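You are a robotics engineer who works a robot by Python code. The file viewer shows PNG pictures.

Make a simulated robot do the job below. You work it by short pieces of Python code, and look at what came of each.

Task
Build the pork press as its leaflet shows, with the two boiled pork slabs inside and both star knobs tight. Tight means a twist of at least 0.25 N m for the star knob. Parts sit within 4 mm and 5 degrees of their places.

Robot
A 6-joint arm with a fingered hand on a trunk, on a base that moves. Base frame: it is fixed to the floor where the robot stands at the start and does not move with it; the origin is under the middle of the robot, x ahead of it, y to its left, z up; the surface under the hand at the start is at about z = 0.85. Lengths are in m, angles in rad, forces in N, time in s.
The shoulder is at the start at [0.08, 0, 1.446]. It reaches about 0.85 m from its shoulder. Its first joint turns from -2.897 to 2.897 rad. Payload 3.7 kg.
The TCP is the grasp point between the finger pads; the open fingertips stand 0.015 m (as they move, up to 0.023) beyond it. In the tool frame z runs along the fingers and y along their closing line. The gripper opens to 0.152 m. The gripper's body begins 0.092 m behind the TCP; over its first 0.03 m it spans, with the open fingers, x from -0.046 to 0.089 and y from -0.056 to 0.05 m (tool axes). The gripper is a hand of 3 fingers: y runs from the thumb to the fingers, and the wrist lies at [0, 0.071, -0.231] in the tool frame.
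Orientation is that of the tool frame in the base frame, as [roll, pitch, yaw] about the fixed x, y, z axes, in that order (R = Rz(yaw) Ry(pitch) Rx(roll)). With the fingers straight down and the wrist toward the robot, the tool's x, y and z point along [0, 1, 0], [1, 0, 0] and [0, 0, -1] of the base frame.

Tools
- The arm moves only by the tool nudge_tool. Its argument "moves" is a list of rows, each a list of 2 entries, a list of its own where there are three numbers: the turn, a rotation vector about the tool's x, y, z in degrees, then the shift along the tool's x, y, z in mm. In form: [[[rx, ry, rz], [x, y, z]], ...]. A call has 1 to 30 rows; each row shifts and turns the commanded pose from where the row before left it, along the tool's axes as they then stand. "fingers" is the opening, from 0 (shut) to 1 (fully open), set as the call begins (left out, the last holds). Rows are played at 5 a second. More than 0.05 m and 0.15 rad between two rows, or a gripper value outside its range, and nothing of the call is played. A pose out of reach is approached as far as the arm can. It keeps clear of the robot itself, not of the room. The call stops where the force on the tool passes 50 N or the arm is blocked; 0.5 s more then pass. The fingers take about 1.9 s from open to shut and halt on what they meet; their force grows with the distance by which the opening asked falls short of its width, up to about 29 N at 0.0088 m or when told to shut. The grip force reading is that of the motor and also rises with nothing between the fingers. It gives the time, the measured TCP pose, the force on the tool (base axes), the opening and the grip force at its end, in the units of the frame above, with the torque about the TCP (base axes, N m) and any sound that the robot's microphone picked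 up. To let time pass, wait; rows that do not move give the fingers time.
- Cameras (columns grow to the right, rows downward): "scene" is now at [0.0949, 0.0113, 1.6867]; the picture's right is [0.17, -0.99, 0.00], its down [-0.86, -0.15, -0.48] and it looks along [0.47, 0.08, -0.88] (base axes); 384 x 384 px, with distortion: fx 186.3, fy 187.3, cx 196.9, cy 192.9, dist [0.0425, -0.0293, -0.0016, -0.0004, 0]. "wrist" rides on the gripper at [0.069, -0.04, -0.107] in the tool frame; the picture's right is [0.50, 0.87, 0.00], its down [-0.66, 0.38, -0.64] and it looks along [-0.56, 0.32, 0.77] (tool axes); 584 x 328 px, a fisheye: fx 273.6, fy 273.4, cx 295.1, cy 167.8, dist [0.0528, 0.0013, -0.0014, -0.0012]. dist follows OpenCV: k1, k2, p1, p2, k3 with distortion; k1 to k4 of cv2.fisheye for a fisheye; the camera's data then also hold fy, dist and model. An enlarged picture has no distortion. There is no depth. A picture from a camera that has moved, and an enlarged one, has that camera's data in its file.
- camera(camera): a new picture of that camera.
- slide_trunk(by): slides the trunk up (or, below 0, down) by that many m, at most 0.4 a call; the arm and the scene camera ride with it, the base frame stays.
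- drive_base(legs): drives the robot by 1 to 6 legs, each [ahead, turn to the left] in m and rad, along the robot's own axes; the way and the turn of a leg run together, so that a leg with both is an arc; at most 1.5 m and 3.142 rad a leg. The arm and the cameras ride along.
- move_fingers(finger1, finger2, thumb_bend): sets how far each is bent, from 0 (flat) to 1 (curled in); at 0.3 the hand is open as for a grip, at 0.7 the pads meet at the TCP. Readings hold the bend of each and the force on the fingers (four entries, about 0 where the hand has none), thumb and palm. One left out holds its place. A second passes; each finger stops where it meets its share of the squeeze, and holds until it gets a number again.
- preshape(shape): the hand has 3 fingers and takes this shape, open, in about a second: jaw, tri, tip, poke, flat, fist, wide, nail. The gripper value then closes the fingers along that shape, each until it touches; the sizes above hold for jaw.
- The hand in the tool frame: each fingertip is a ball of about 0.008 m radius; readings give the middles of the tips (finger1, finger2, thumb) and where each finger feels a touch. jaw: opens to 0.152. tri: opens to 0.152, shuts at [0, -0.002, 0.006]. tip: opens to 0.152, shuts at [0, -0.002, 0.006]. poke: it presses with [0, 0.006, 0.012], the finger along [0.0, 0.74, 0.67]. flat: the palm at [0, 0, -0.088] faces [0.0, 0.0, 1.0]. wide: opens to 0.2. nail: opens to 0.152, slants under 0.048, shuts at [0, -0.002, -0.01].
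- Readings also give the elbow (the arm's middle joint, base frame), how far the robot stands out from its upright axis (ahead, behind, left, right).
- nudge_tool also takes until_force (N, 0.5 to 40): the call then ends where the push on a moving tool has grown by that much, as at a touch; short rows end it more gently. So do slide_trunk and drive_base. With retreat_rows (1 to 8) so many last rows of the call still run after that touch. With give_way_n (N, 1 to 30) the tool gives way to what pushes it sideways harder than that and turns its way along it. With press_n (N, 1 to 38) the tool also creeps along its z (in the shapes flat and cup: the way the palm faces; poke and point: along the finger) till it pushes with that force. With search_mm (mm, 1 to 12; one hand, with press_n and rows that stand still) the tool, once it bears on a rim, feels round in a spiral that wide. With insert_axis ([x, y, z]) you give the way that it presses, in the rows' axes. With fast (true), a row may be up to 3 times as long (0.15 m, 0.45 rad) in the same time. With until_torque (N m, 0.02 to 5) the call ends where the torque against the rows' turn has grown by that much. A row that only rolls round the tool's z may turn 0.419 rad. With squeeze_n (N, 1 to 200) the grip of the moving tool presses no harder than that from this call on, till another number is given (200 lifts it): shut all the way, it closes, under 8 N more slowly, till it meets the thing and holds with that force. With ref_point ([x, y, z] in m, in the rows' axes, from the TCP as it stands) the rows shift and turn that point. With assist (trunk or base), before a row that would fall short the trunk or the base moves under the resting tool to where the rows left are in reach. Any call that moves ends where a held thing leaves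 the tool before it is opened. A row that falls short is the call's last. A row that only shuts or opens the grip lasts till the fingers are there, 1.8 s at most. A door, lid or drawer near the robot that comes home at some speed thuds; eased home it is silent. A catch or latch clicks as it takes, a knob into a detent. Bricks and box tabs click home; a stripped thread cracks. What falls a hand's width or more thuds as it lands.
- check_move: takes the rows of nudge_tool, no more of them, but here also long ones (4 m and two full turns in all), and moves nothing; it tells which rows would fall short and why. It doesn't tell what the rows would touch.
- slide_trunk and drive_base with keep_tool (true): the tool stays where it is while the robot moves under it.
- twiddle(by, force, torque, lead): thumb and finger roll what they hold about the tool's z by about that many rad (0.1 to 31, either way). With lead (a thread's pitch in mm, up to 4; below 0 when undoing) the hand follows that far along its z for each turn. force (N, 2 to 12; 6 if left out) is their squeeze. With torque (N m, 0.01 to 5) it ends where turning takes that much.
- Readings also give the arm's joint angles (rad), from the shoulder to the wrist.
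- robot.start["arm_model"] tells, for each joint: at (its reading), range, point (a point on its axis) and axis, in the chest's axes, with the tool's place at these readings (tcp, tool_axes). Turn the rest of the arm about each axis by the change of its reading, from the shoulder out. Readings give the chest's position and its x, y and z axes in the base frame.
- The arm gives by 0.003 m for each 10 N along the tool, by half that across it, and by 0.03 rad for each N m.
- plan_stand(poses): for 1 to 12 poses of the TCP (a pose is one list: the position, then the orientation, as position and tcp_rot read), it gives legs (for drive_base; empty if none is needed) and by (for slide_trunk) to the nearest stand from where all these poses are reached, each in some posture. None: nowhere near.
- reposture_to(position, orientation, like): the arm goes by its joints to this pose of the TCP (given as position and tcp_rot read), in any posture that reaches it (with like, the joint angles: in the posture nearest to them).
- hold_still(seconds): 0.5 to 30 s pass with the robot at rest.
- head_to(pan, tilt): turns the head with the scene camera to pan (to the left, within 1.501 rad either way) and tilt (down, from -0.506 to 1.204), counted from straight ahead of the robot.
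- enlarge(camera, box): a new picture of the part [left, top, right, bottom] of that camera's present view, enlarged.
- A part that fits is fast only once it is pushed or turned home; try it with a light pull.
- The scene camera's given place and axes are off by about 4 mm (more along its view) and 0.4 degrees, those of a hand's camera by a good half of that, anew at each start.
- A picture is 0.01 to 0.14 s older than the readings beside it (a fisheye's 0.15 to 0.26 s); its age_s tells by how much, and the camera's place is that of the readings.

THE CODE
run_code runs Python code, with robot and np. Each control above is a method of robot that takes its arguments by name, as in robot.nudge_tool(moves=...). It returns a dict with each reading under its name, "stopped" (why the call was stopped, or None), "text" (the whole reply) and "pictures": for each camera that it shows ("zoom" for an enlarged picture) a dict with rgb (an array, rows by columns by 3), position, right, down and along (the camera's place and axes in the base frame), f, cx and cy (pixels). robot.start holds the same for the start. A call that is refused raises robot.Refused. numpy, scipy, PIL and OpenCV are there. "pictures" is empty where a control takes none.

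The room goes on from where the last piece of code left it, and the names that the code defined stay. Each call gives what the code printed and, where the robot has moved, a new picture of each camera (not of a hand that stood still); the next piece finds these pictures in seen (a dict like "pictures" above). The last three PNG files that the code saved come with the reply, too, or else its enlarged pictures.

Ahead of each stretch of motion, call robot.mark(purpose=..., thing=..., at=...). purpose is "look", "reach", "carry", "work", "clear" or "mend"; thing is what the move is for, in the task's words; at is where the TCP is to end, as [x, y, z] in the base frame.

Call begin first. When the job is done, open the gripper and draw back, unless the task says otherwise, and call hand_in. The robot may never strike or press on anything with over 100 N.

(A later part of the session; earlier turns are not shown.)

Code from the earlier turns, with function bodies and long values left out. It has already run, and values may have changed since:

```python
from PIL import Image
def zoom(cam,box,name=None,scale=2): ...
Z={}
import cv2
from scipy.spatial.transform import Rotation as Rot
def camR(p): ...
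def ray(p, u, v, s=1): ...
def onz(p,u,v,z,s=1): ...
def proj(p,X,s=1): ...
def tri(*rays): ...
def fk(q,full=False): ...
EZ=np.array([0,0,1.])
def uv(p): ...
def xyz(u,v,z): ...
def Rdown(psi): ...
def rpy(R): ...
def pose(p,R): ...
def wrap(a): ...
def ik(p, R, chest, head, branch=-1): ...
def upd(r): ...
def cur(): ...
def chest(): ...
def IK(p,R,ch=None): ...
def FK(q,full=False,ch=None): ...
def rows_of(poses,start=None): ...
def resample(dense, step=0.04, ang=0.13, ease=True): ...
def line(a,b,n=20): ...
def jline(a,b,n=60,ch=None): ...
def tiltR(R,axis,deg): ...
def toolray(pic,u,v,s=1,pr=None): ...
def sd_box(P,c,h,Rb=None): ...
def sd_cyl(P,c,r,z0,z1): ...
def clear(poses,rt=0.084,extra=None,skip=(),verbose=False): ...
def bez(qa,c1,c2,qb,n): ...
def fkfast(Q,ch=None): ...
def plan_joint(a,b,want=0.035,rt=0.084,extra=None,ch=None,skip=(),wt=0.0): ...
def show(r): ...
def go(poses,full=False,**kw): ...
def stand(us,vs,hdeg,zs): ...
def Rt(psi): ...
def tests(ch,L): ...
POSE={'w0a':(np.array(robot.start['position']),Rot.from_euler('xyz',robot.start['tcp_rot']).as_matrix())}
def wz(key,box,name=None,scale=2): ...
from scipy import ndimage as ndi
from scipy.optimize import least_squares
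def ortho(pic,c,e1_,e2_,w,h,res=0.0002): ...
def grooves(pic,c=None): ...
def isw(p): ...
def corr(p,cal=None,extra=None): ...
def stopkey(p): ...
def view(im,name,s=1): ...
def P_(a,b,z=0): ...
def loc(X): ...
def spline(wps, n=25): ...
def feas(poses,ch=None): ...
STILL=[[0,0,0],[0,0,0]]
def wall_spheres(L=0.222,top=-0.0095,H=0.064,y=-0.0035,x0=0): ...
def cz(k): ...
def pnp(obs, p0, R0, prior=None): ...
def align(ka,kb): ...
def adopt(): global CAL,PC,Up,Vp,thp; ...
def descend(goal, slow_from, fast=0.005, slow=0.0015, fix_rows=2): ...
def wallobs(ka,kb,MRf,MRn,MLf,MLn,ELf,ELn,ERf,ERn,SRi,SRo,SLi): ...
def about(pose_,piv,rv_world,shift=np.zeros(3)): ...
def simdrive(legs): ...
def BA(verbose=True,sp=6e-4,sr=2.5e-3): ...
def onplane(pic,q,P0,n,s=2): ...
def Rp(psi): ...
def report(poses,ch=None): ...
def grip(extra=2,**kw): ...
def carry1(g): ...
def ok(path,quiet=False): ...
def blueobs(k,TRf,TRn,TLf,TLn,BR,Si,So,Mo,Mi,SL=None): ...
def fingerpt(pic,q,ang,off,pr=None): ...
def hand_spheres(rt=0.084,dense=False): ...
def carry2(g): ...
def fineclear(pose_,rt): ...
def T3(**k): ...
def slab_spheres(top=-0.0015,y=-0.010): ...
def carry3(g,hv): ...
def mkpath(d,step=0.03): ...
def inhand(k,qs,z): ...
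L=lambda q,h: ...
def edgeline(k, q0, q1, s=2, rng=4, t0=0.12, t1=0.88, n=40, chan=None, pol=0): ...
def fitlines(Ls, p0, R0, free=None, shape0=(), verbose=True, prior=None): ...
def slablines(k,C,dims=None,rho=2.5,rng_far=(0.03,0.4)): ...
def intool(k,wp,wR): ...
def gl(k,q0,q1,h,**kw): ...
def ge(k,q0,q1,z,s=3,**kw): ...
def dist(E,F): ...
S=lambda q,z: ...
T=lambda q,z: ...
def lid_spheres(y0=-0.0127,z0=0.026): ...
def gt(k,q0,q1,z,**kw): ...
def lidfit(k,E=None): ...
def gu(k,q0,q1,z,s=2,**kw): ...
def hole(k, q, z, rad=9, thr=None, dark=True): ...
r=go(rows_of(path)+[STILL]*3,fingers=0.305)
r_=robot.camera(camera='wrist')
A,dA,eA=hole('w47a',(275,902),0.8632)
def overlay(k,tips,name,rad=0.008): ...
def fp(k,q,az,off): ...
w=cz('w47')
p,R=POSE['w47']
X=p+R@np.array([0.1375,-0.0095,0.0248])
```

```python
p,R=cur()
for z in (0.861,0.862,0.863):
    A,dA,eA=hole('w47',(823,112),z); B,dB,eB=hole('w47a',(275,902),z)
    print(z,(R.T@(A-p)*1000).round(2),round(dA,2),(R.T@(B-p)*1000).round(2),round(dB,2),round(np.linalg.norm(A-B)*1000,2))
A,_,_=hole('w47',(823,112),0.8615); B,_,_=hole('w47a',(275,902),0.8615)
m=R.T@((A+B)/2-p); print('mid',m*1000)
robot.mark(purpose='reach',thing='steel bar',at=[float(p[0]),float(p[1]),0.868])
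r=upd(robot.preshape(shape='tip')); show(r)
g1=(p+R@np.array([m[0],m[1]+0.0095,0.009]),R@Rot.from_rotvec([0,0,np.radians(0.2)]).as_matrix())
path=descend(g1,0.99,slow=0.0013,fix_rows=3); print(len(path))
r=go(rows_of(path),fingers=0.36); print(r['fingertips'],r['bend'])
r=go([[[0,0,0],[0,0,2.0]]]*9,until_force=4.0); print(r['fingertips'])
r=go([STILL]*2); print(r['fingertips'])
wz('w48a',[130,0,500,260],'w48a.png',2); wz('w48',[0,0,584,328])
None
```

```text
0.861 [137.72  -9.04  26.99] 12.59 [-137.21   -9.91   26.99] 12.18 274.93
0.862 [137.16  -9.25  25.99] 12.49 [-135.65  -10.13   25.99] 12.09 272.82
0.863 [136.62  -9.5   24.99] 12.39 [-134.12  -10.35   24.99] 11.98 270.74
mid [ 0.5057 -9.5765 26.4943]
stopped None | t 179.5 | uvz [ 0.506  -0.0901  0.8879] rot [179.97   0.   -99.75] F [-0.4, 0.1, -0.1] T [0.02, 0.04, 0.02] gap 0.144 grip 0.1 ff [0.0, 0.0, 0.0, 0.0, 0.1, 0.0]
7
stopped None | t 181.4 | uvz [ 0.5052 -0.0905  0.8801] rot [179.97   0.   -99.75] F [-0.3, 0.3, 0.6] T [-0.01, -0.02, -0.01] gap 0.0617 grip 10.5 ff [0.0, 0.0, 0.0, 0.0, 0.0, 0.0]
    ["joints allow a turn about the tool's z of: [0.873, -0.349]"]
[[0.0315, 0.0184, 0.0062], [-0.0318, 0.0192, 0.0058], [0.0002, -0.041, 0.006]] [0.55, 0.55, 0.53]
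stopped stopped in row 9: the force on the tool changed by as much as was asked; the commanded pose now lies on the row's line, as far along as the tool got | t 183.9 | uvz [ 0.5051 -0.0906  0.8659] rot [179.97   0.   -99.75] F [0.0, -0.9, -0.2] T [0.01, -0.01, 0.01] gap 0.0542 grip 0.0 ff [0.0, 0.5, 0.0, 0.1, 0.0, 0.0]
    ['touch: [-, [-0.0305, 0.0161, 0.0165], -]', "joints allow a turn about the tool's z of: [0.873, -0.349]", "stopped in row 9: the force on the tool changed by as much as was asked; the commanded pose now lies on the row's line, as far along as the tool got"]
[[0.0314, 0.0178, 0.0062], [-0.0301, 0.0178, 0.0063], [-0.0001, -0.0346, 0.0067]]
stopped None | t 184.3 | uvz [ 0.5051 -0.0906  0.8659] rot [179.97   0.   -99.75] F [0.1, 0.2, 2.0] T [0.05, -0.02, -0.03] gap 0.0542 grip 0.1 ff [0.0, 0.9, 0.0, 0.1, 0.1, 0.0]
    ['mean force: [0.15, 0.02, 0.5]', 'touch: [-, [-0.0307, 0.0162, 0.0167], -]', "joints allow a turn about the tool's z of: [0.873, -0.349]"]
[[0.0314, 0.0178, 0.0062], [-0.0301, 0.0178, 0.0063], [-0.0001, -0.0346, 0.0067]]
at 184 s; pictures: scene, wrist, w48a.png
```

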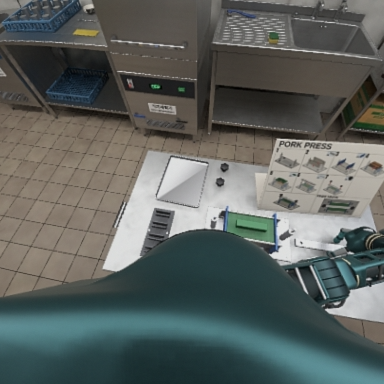

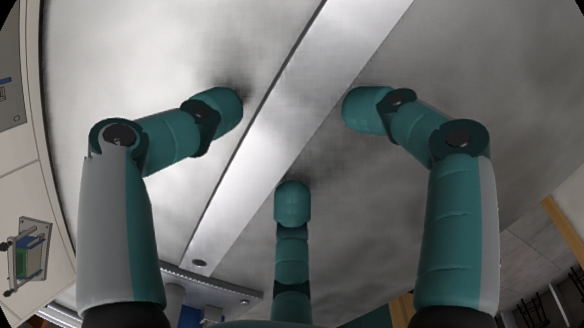

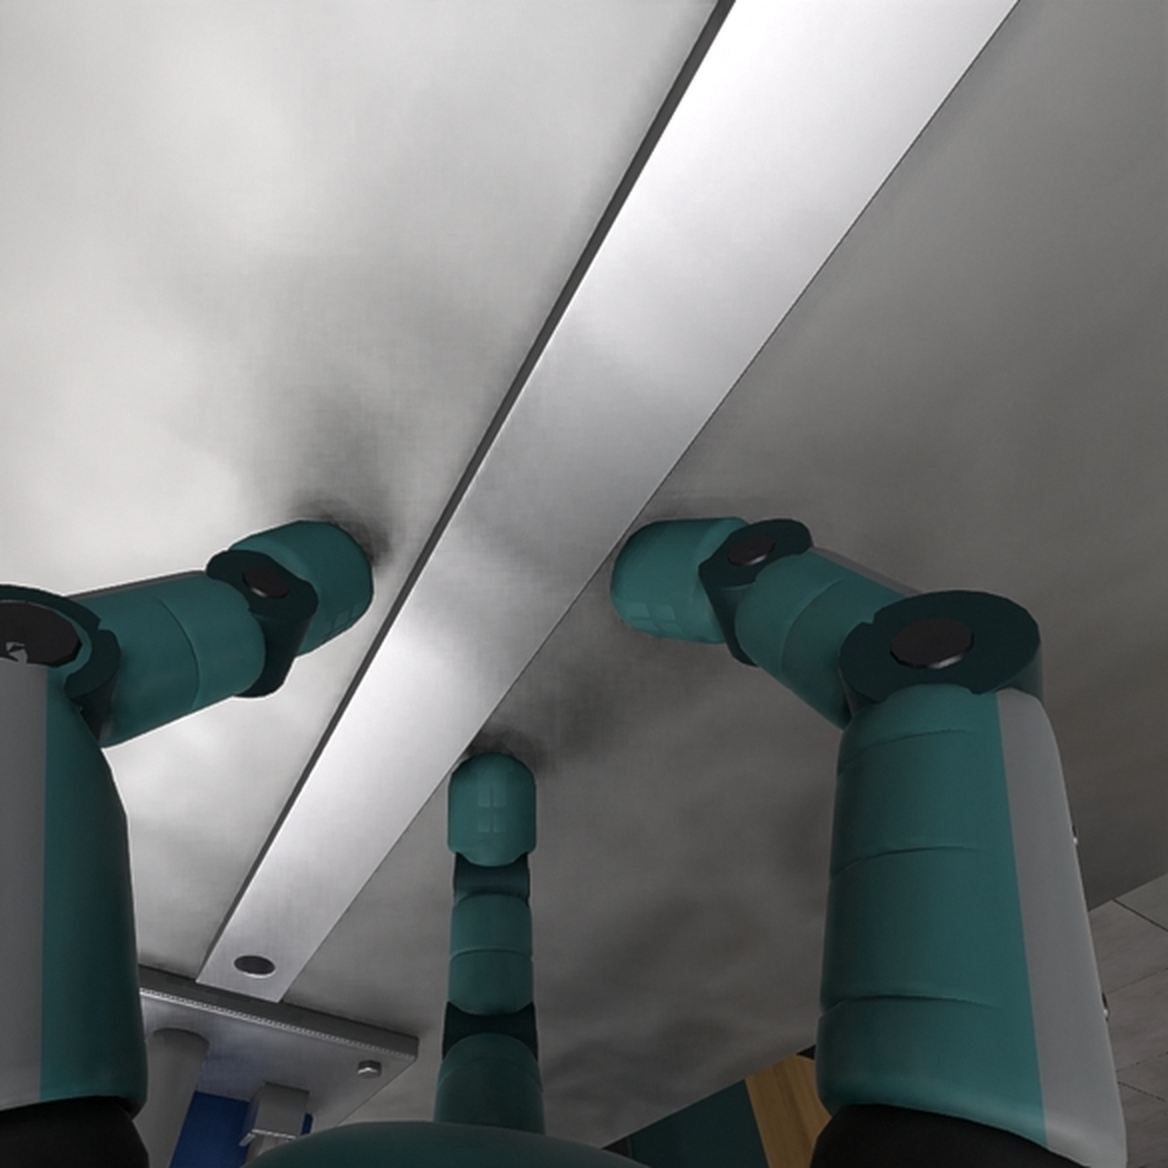

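```python
def barfit(kw,ka,qR=None,qL=(254,965),z0=0.005):
    # level bar assumed; both holes 275 mm apart
    p,R=POSE[kw]
    if qR is None: qR=proj(cz(kw),p+R@np.array([0.1375,-0.0095,z0]),2)[0]
    z=p[2]-z0
    for i in range(4):
        A,dA,eA=hole(kw,qR,z); B,dB,eB=hole(ka,qL,z); Ld=np.linalg.norm(A-B)
        qR=proj(cz(kw),A,2)[0]; qL=proj(cz(ka),B,2)[0]
        z=cz(kw)['position'][2]-(cz(kw)['position'][2]-z)*0.275/Ld
    print('R',(R.T@(A-p)*1000).round(2),round(dA,2),round(eA,2),'L',(R.T@(B-p)*1000).round(2),round(dB,2),round(eB,2),'z',round(z,4))
    return A,B
A,B=barfit('w48','w48a')
r=go([[[0,0,0],[0,0,1.2]]]+[STILL]*2)
r=grip(extra=3,squeeze_n=200)
wz('w49a',[130,0,500,260],'w49a.png',2); wz('w49',[0,0,584,328],'w49.png',2)
A,B=barfit('w49','w49a')
```

```text
R [137.3   -9.76   3.95] 11.57 0.42 L [-137.68  -10.76    3.94] 12.05 0.18 z 0.8619
stopped None | t 185.0 | uvz [ 0.5052 -0.0911  0.8659] rot [179.97   0.   -99.75] F [0.2, -0.3, 2.3] T [0.02, 0.01, 0.03] gap 0.0545 grip 0.0 ff [0.5, 0.8, 0.1, 0.0, 0.8, 0.0]
    ['mean force: [0.58, -0.23, 2.07]', 'touch: [[0.0305, 0.0175, 0.0156], [-0.0307, 0.0175, 0.0155], [-0.0001, -0.0382, 0.0158]]', "joints allow a turn about the tool's z of: [0.873, -0.349]"]
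stopped None | t 185.7 | uvz [ 0.5053 -0.0902  0.8655] rot [-179.91   -0.06  -99.87] F [1.5, 0.1, 2.7] T [-0.02, -0.11, -0.02] gap 0.0426 grip 0.1 ff [0.0, 0.0, 0.0, 0.0, 3.6, 0.1]
    ['mean force: [0.51, 0.32, 2.27]', 'touch: [-, -, [-0.0001, -0.029, 0.0124]]', "joints allow a turn about the tool's z of: [0.873, -0.349]"]
stopped None | t 186.9 | uvz [ 0.5038 -0.0887  0.8675] rot [179.79   0.17 -99.64] F [-0.9, 2.0, 5.0] T [0.1, 0.06, 0.01] gap 0.0381 grip 0.0 ff [0.0, 6.4, 0.0, 0.0, 1.0, 0.1]
    ['mean force: [-0.36, 1.06, 4.09]', 'touch: [-, [-0.0184, 0.0082, 0.0139], [-0.0013, -0.023, 0.0058]]', "joints allow a turn about the tool's z of: [0.873, -0.349]"]
[[0.0244, 0.0145, 0.0062], [-0.0183, 0.012, 0.0068], [0.0001, -0.032, 0.0059]]
R [138.3   -8.47   6.39] 9.86 0.49 L [-136.74   -9.81    7.22] 12.11 0.24 z 0.8607
at 187 s; pictures: scene, wrist, w49a.png, w49.png
```

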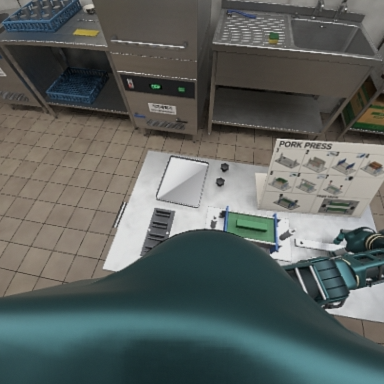

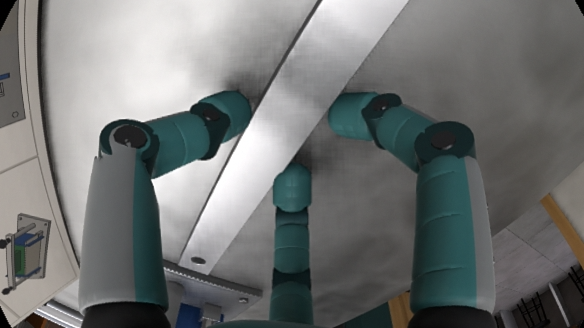

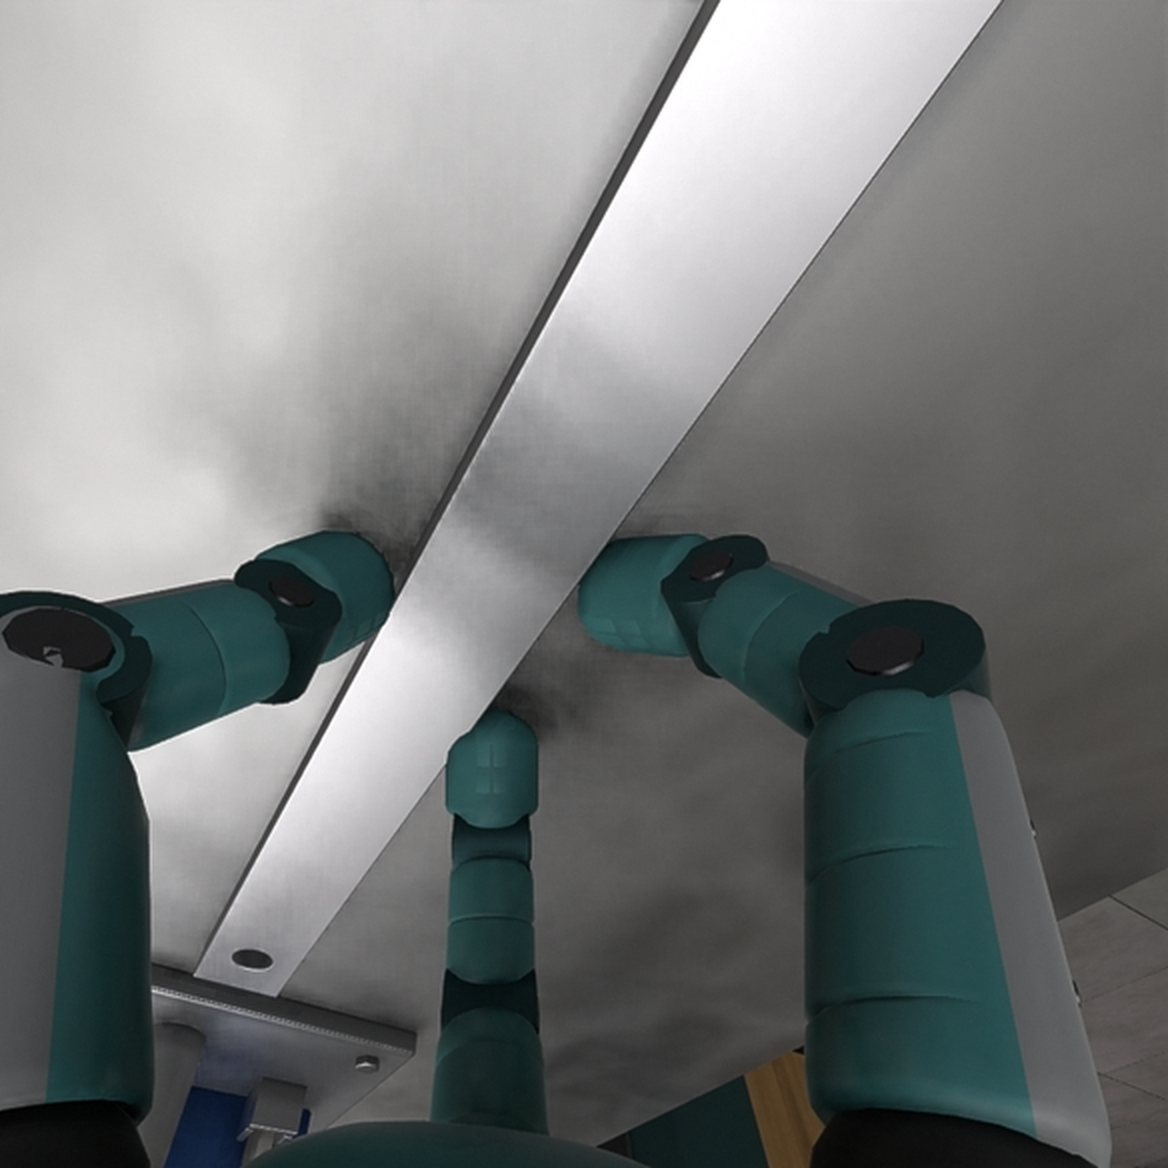

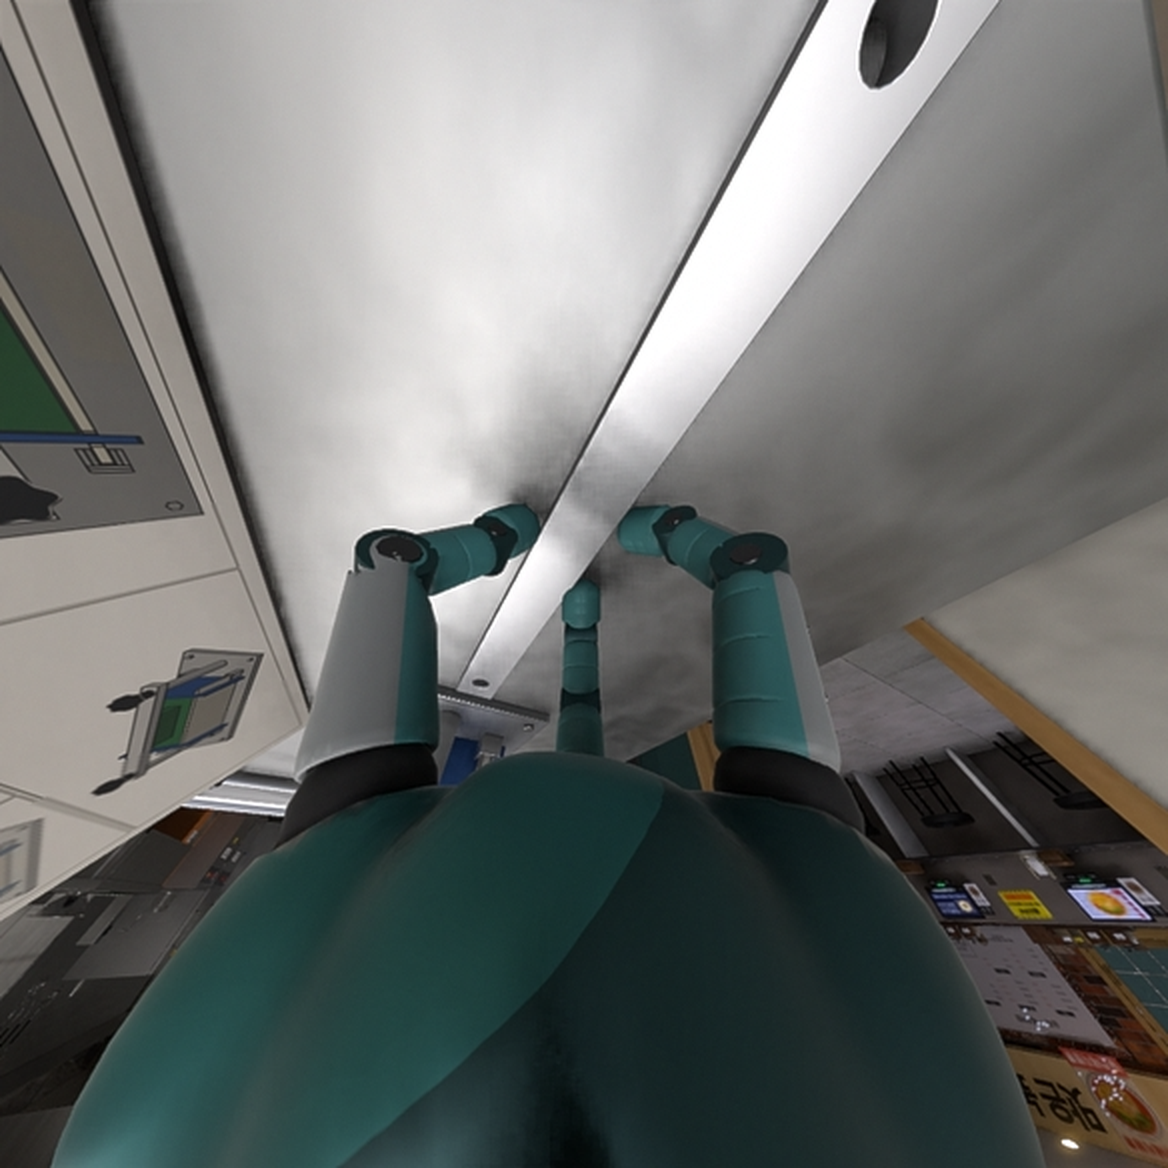

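```python
r=go([STILL]*3); print(r['fingertips'],r['bend'])
```

```text
stopped None | t 188.0 | uvz [ 0.5035 -0.09    0.8639] rot [-180.02   -0.17  -99.75] F [-1.6, 0.4, 2.0] T [-0.07, -0.04, 0.01] gap 0.036 grip 28.9 ff [16.5, 22.6, 0.0, 0.0, 38.1, 0.1]
    ['mean force: [-1.25, 1.35, 3.23]', 'touch: [[0.0065, -0.0006, 0.0056], [-0.006, -0.002, 0.0068], [-0.0005, -0.0304, 0.0067]]', "joints allow a turn about the tool's z of: [0.873, -0.349]"]
[[0.0073, 0.0037, -0.0012], [-0.0057, 0.004, 0.0032], [0.0003, -0.0355, 0.0066]] [0.72, 0.71, 0.56]
at 188 s; pictures: scene, wrist
```

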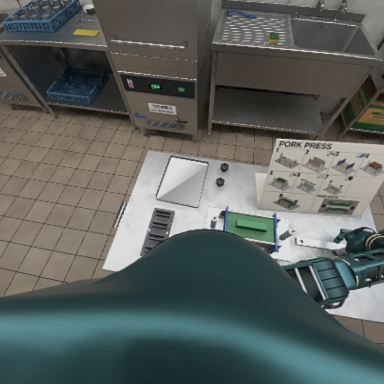

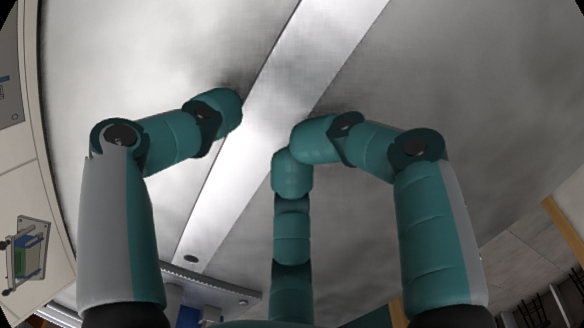

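```python
wz('w50a',[130,0,500,260],'w50a.png',2); wz('w50',[0,0,584,328]); wz('w50t',[200,70,380,210],'w50t.png',2)
wz('w50r',[340,0,584,20],'w50r.png',2)
None
```

```text
at 188 s; pictures: w50a.png, w50t.png, w50r.png
```

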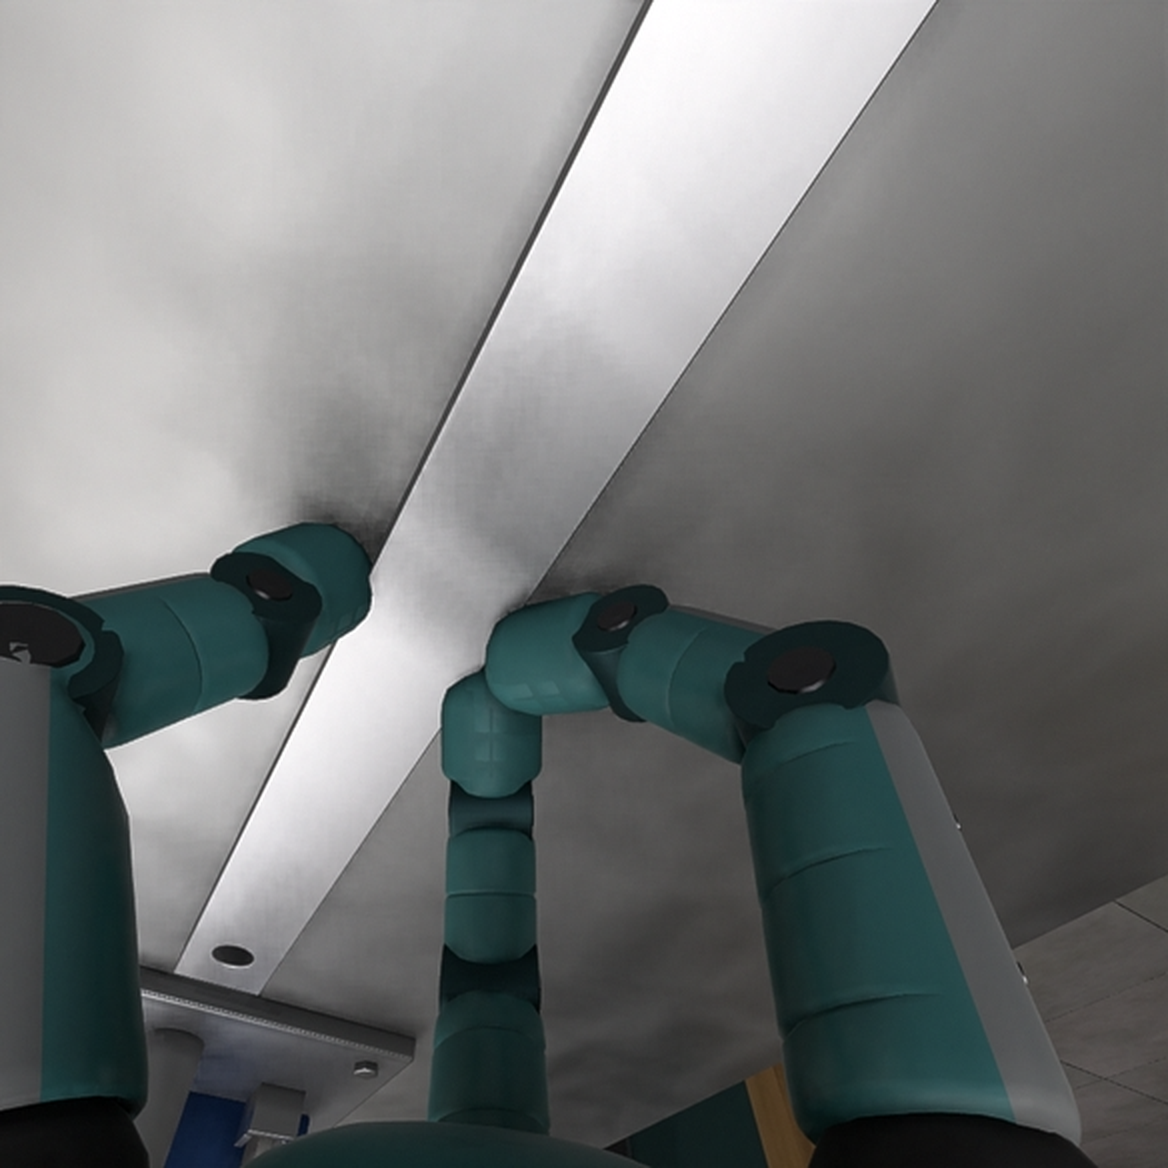

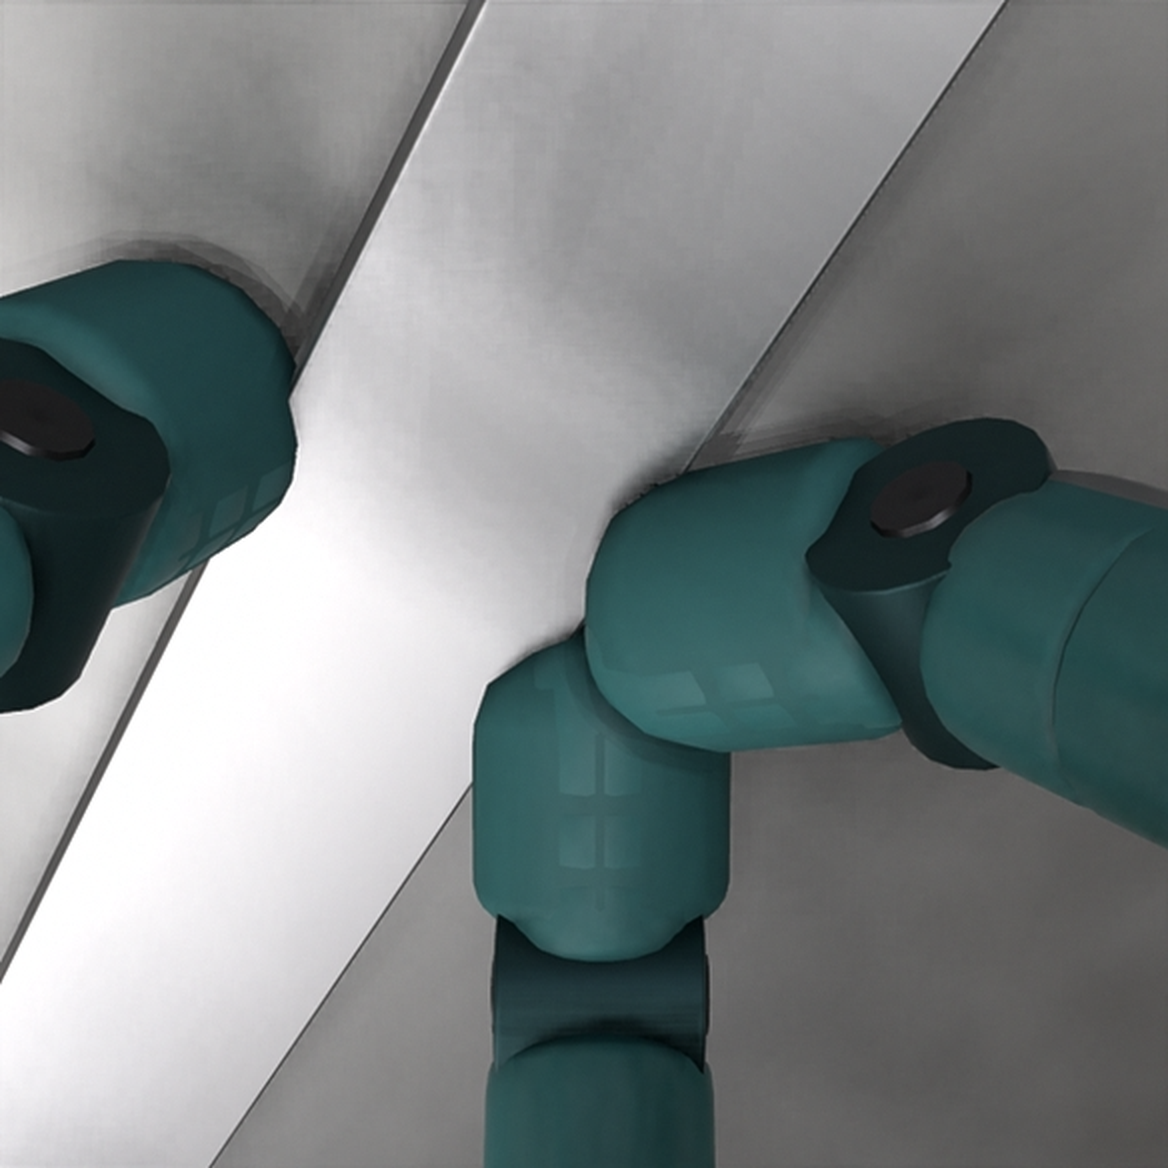

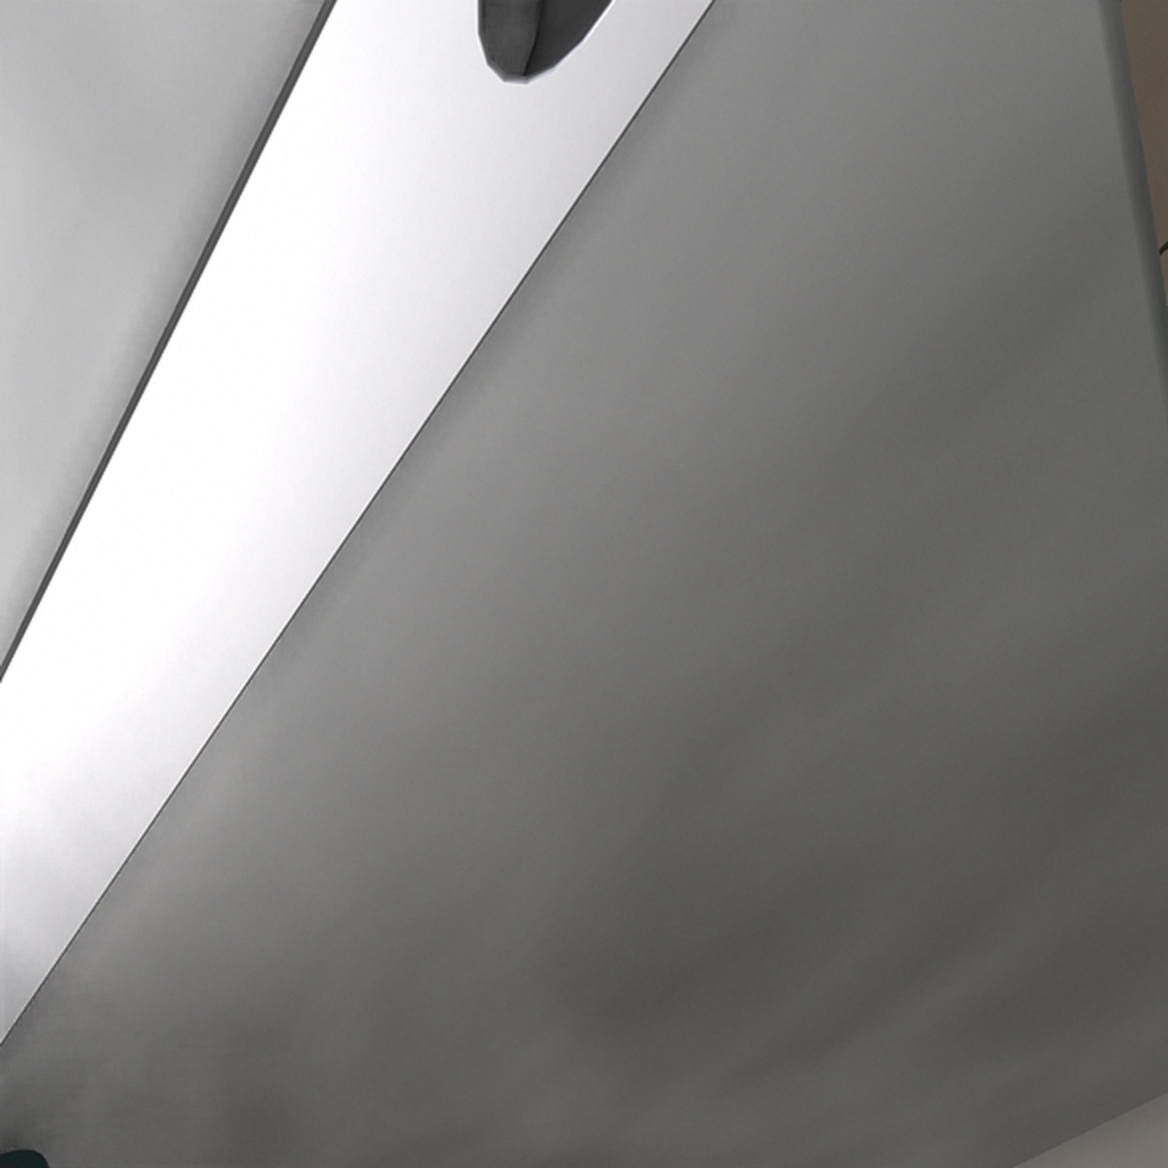

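```python
def barfit2(kw,ka,verbose=True):
    # pose of the bar's top face from its long edges, its left hole and the visible arc of its right hole
    p,R=POSE[kw]; return None
robot.mark(purpose='carry',thing='steel bar',at=[float(x) for x in P_(-0.016,0,0.10)])
r=go([[[0,0,0],[0,0,-3.0]],[[0,0,0],[0,0,-3.0]],[[0,0,0],[0,0,-3.0]]]+[STILL]*4); print(r['fingertips'],r['bend'])
wz('w51a',[130,0,500,260],'w51a.png',2); wz('w51',[0,0,584,328],'w51.png',2)
None
```

```text
stopped None | t 189.9 | uvz [ 0.5052 -0.0912  0.8735] rot [179.79   0.06 -99.87] F [0.3, 0.3, -2.7] T [0.02, 0.06, 0.01] gap 0.0358 grip 29.2 ff [12.5, 26.7, 0.0, 0.1, 36.8, 0.0]
    ['mean force: [0.13, -0.11, -2.48]', 'touch: [[0.0059, -0.0016, 0.0069], [-0.006, -0.0015, 0.0075], [-0.0002, -0.0302, 0.0052]]', "joints allow a turn about the tool's z of: [0.873, -0.349]"]
[[0.0073, 0.0037, -0.0012], [-0.0057, 0.004, 0.0032], [0.0001, -0.0336, 0.0056]] [0.72, 0.71, 0.56]
at 190 s; pictures: scene, wrist, w51a.png, w51.png
```

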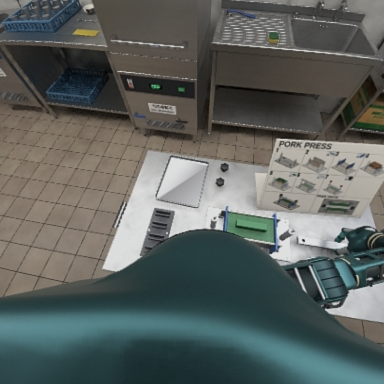

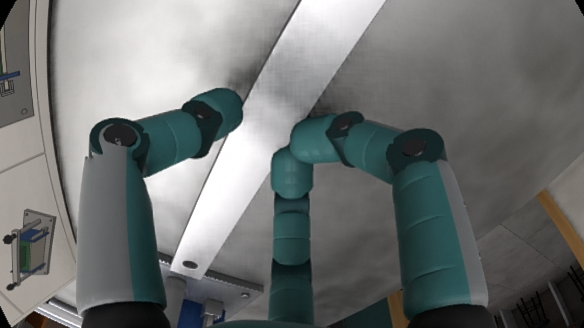

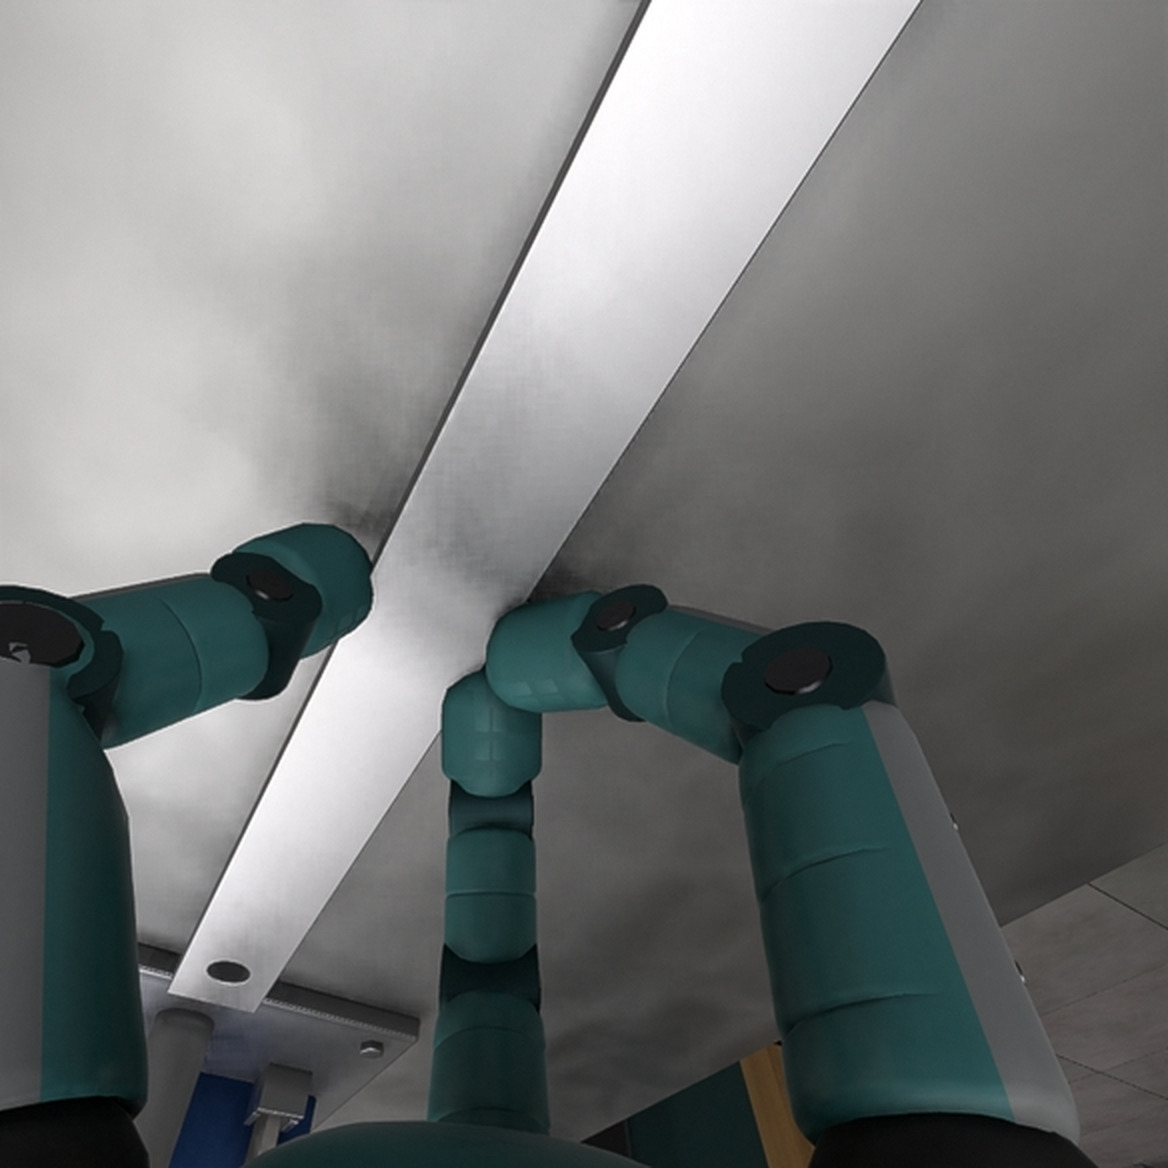

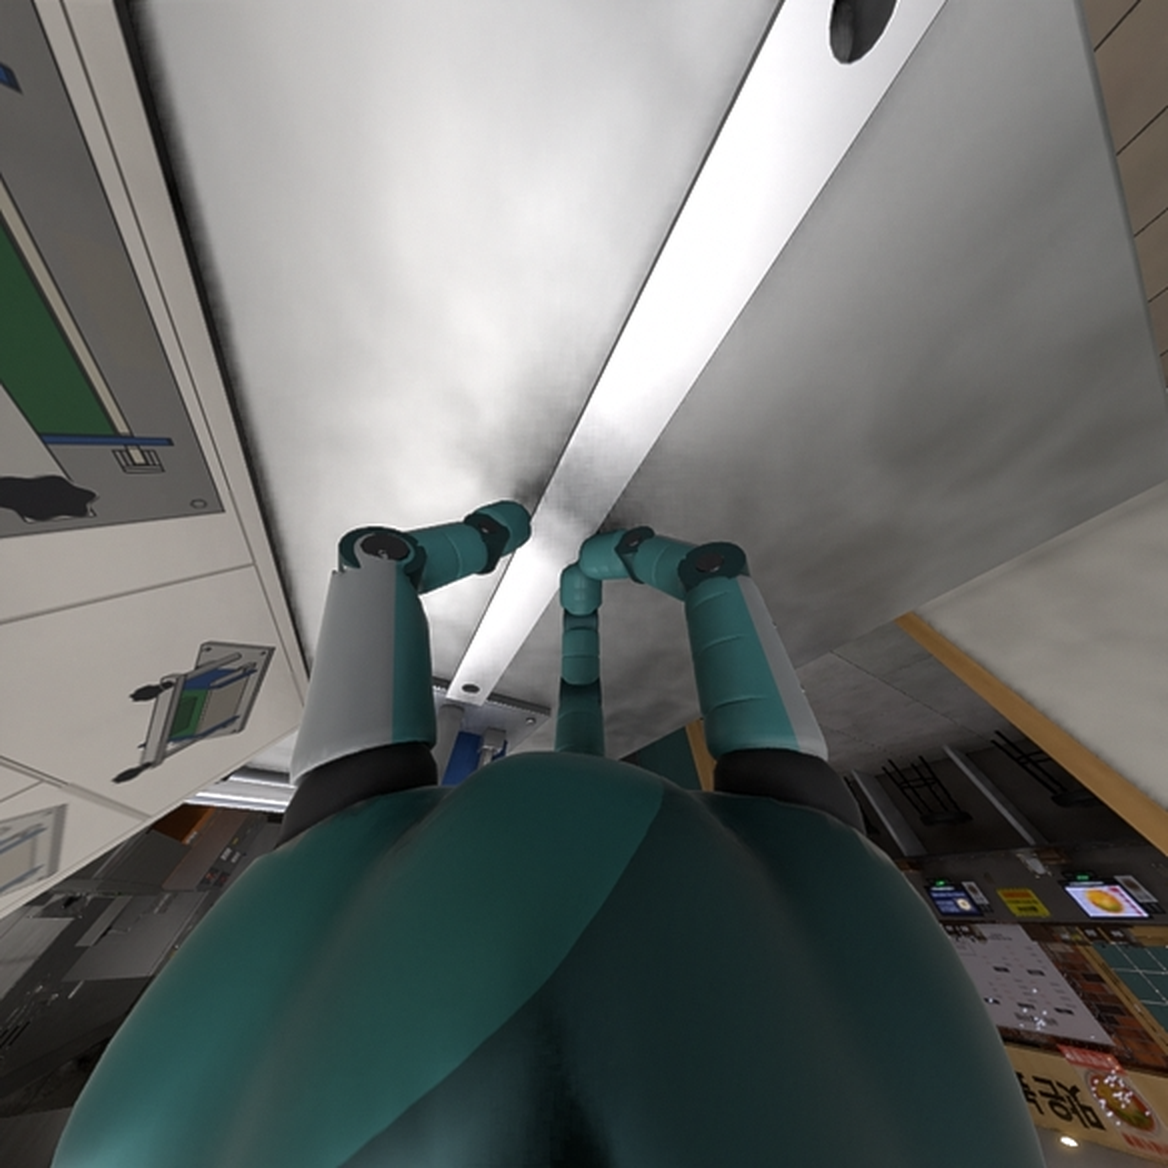

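```python
BW,BT,HR=13.75,11.0,6.1
def bar_feats():
    F=[]  # (name, point mm, tangent, outward normal, polarity(+1: brighter outward))
    for x in list(np.linspace(-150,-45,14))+list(np.linspace(25,135,14)):
        F.append(('near',(x,BW,0),(1,0,0),(0,1,0),-1)); F.append(('far',(x,-BW,0),(1,0,0),(0,-1,0),-1))
    for x in np.linspace(30,110,8): F.append(('farb',(x,-BW,BT),(1,0,0),(0,-1,0),+1))
    for s,n in ((1,'hR'),(-1,'hL')):
        for t in np.radians(np.arange(0,360,15)):
            F.append((n,(s*137.5+HR*np.cos(t),HR*np.sin(t),0),(-np.sin(t),np.cos(t),0),(np.cos(t),np.sin(t),0),+1))
    return F
def mfit(keys,F,p0,R0,rngs=(6,3,1.5,1.2),prior=np.array([5,5,5,3,3,3.]),name=None,skip=(),minG=4):
    G={k:Z[k]['rgb'].astype(float).mean(2) for k in keys}; C={k:cz(k) for k in keys}
    P=np.array([f[1] for f in F],float)/1000; Tn=np.array([f[2] for f in F],float); N=np.array([f[3] for f in F],float)
    pose=lambda x:(p0+R0@x[:3]/1000,R0@Rot.from_rotvec(np.radians(x[3:])).as_matrix()); x=np.zeros(6)
    for rng in rngs:
        p,R=pose(x); obs=[]
        for k in keys:
            X=P@R.T+p; q=proj(C[k],X); t=proj(C[k],X+1e-4*Tn@R.T)-q; t/=np.linalg.norm(t,axis=1)[:,None]; n=np.c_[-t[:,1],t[:,0]]
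            n*=np.sign(((proj(C[k],X+1e-4*N@R.T)-q)*n).sum(1))[:,None]; S_=G[k].shape[0]
            front=((X-C[k]['position'])@C[k]['along'])>0
            for i,f in enumerate(F):
                if f[0] in skip or (k,f[0]) in skip or not front[i] or q[i].min()<4 or q[i].max()>S_-5: continue
                o=np.arange(-rng,rng+0.01,0.25); pts=q[i]+o[:,None]*n[i]
                o2=np.arange(-rng-2,rng+2.01,0.25); pts=q[i]+o2[:,None]*n[i]
                pr=np.mean([ndi.map_coordinates(G[k],[(pts+j*t[i])[:,1],(pts+j*t[i])[:,0]],order=1,mode='nearest') for j in (-0.7,0,0.7)],0)
                g=ndi.gaussian_filter1d(pr,2,order=1)[8:-8]*4; g=g*f[4] if f[4] else np.abs(g); j=np.argmax(g)
                if 0<j<len(g)-1 and g[j]>minG:
                    d=o[j]+0.125*(g[j-1]-g[j+1])/(g[j-1]-2*g[j]+g[j+1]); obs.append((k,i,q[i]+d*n[i],n[i]))
        def res(x):
            p,R=pose(x); X=P@R.T+p; Q={k:proj(C[k],X) for k in keys}
            return np.r_[[(Q[k][i]-q)@n for k,i,q,n in obs],x/prior*0.5]
        s=least_squares(res,x,loss='soft_l1',f_scale=0.4); x=s.x
    sd=np.sqrt(np.diag(np.linalg.inv(s.jac.T@s.jac)))*0.4
    st={}
    for (k,i,q,n),e in zip(obs,s.fun): st.setdefault((k,F[i][0]),[]).append(e)
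    print({k[0]+':'+k[1]:(len(v),round(float(np.median(v)),2),round(float(np.std(v)),2)) for k,v in st.items()},'sd',sd.round(2))
    p,R=pose(x)
    if name:
        ims=[]
        for k in keys:
            im=np.array(Image.fromarray(Z[k]['rgb']).resize((1168,1168),Image.LANCZOS))
            for q in proj(C[k],P@R.T+p,1168/Z[k]['rgb'].shape[0]):
                if np.abs(q).max()<3000: cv2.circle(im,(int(round(q[0])),int(round(q[1]))),1,(255,0,0),-1)
            ims.append(im)
        Image.fromarray(np.concatenate(ims,1)).save(name)
    return p,R
def intool_(k,pb,Rb_):
    p,R=POSE[k]; return (R.T@(pb-p)*1000).round(2),np.degrees(Rot.from_matrix(R.T@Rb_).as_rotvec()).round(2)
def barinit(k,t=(0,-16,4),rv=(0,0,0)):
    p,R=POSE[k]; return p+R@np.array(t)/1000,R@Rot.from_rotvec(np.radians(rv)).as_matrix()
for keys,t,rv in [(['w48','w48a'],(0,-10.2,4),(0,0,0.2)),(['w50','w50a'],(0,-16,4),(0,0,0)),(['w51','w51a'],(0,-16,4),(0,-2.5,0))]:
    pb,Rb_=mfit(keys,bar_feats(),*barinit(keys[0],t,rv),name='a.png'); print(keys,*intool_(keys[0],pb,Rb_),'ends z',[round((pb+Rb_@np.array([s*0.1575,0,0]))[2],4) for s in (1,-1)])
```

```text
{'w48:near': (28, 0.01, 0.09), 'w48:far': (27, 0.03, 0.08), 'w48:farb': (8, 0.0, 0.04), 'w48:hR': (17, -0.26, 0.21), 'w48:hL': (24, 0.21, 0.12), 'w48a:near': (24, -0.07, 0.11), 'w48a:far': (23, -0.07, 0.12), 'w48a:farb': (6, -0.1, 0.04), 'w48a:hL': (24, 0.05, 0.18)} sd [0.15 0.03 0.09 0.23 0.07 0.02]
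['w48', 'w48a'] [ -0.34 -10.53   3.46] [1.08 0.23 0.06] ends z [np.float64(0.8631), np.float64(0.8618)]
{'w50:near': (28, 0.01, 0.06), 'w50:far': (26, 0.11, 0.08), 'w50:farb': (8, -0.15, 0.14), 'w50:hR': (7, 0.05, 0.24), 'w50:hL': (24, 0.19, 0.11), 'w50a:near': (23, -0.05, 0.05), 'w50a:far': (22, -0.04, 0.05), 'w50a:farb': (5, 0.02, 0.03), 'w50a:hL': (24, 0.03, 0.2)} sd [0.15 0.02 0.09 0.25 0.07 0.02]
['w50', 'w50a'] [  2.32 -17.44   1.64] [1.05 0.13 0.02] ends z [np.float64(0.8631), np.float64(0.8614)]
{'w51:near': (28, -0.02, 0.11), 'w51:far': (27, 0.03, 0.08), 'w51:farb': (8, -0.13, 0.15), 'w51:hR': (11, -0.13, 0.21), 'w51:hL': (24, 0.19, 0.11), 'w51a:near': (24, -0.1, 0.12), 'w51a:far': (22, -0.07, 0.09), 'w51a:farb': (6, -0.03, 0.04), 'w51a:hL': (24, 0.03, 0.2)} sd [0.16 0.02 0.08 0.24 0.07 0.02]
['w51', 'w51a'] [  2.83 -16.3    3.9 ] [ 1.66 -2.4  -0.16] ends z [np.float64(0.8628), np.float64(0.8763)]
at 190 s; pictures: none, as the robot has not moved
```

```python
r=upd(robot.hold_still(seconds=1.5)); show(r); print(r['touch'],r['mean force'])
wz('w52a',[130,0,500,260]); wz('w52',[0,0,584,328])
pb,Rb_=mfit(['w52','w52a'],bar_feats(),pb,Rb_); print(*intool_('w52',pb,Rb_),'ends z',[round((pb+Rb_@np.array([s*0.1575,0,0]))[2],4) for s in (1,-1)])
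view(Z['w52a']['rgb'],'a.png',1)
```

```text
stopped None | t 191.4 | uvz [ 0.5052 -0.0911  0.8734] rot [179.79   0.06 -99.87] F [0.1, -0.3, -3.3] T [0.0, 0.06, 0.03] gap 0.035 grip 29.4 ff [17.2, 23.0, 0.1, 0.1, 34.6, 0.0]
[[0.0047, -0.0009, 0.0059], [-0.0051, -0.0013, 0.0074], [-0.0001, -0.0308, 0.0062]] [0.02, 0.1, -2.93]
{'w52:near': (28, -0.01, 0.1), 'w52:far': (27, 0.05, 0.1), 'w52:farb': (8, -0.2, 0.17), 'w52:hR': (11, -0.13, 0.22), 'w52:hL': (24, 0.18, 0.12), 'w52a:near': (24, -0.08, 0.11), 'w52a:far': (22, -0.06, 0.09), 'w52a:farb': (6, -0.03, 0.07), 'w52a:hL': (24, -0.04, 0.2)} sd [0.16 0.03 0.08 0.24 0.07 0.02]
[  2.74 -16.7    4.07] [ 1.47 -2.35 -0.3 ] ends z [np.float64(0.8626), np.float64(0.8759)]
at 191 s; pictures: scene, wrist, a.png
```

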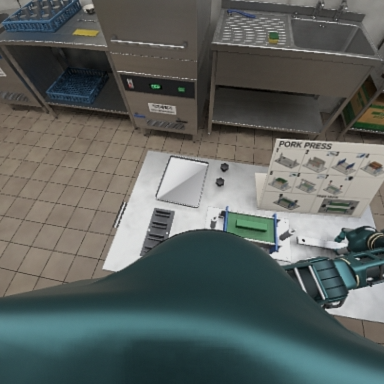

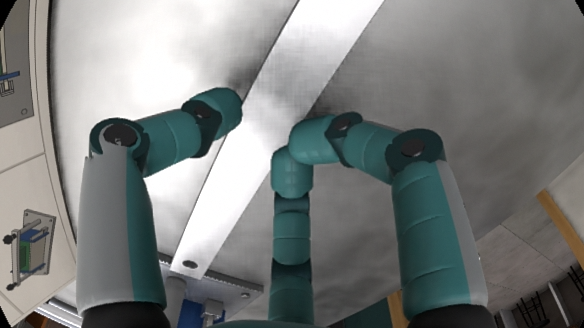

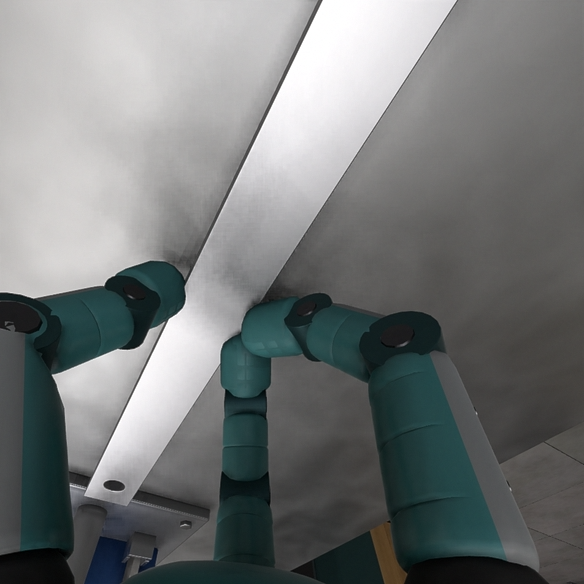

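```python
robot.mark(purpose='mend',thing='steel bar',at=[float(x) for x in cur()[0]-EZ*0.008])
r=go([[[0,0,0],[0,0,3.0]],[[0,0,0],[0,0,2.5]],[[0,0,0],[0,0,2.0]]])
r=upd(robot.move_fingers(finger1=0.60,finger2=0.60,thumb_bend=0.53)); show(r); print(r['fingertips'],r['bend'],r.get('touch'))
wz('w53a',[130,0,500,260],'w53a.png',2); wz('w53',[0,0,584,328])
pb,Rb_=mfit(['w53','w53a'],bar_feats(),*barinit('w53',(2.5,-16.5,3.5))); print(*intool_('w53',pb,Rb_),'ends z',[round((pb+Rb_@np.array([s*0.1575,0,0]))[2],4) for s in (1,-1)])
```

```text
stopped None | t 192.5 | uvz [ 0.5051 -0.0914  0.8657] rot [179.79   0.   -99.87] F [-0.1, 0.1, -2.1] T [-0.03, 0.05, 0.01] gap 0.035 grip 29.8 ff [18.9, 23.6, 0.0, 0.0, 35.5, 0.0]
    ['touch: [[0.005, -0.0014, 0.0059], [-0.0049, -0.0008, 0.0072], [-0.0002, -0.0296, 0.0067]]', "joints allow a turn about the tool's z of: [0.873, -0.349]"]
stopped None | t 193.8 | uvz [ 0.506  -0.0905  0.8658] rot [179.85   0.06 -99.87] F [-0.2, -0.8, 0.0] T [-0.02, 0.02, 0.03] gap 0.0441 grip 0.1 ff [0.1, 0.0, 0.0, 0.0, 0.0, 0.0]
[[0.0246, 0.0137, 0.0059], [-0.0241, 0.0141, 0.0056], [0.0, -0.041, 0.0053]] [0.6, 0.6, 0.53] None
{'w53:near': (28, 0.04, 0.08), 'w53:far': (26, 0.14, 0.09), 'w53:farb': (8, -0.08, 0.12), 'w53:hR': (9, -0.14, 0.24), 'w53:hL': (24, 0.2, 0.14), 'w53a:near': (24, -0.06, 0.05), 'w53a:far': (22, -0.05, 0.08), 'w53a:farb': (5, -0.04, 0.05), 'w53a:hL': (24, 0.05, 0.18)} sd [0.15 0.03 0.09 0.25 0.07 0.02]
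[  2.51 -16.72   3.67] [1.6  0.21 0.34] ends z [np.float64(0.8625), np.float64(0.8617)]
at 194 s; pictures: scene, wrist, w53a.png
```

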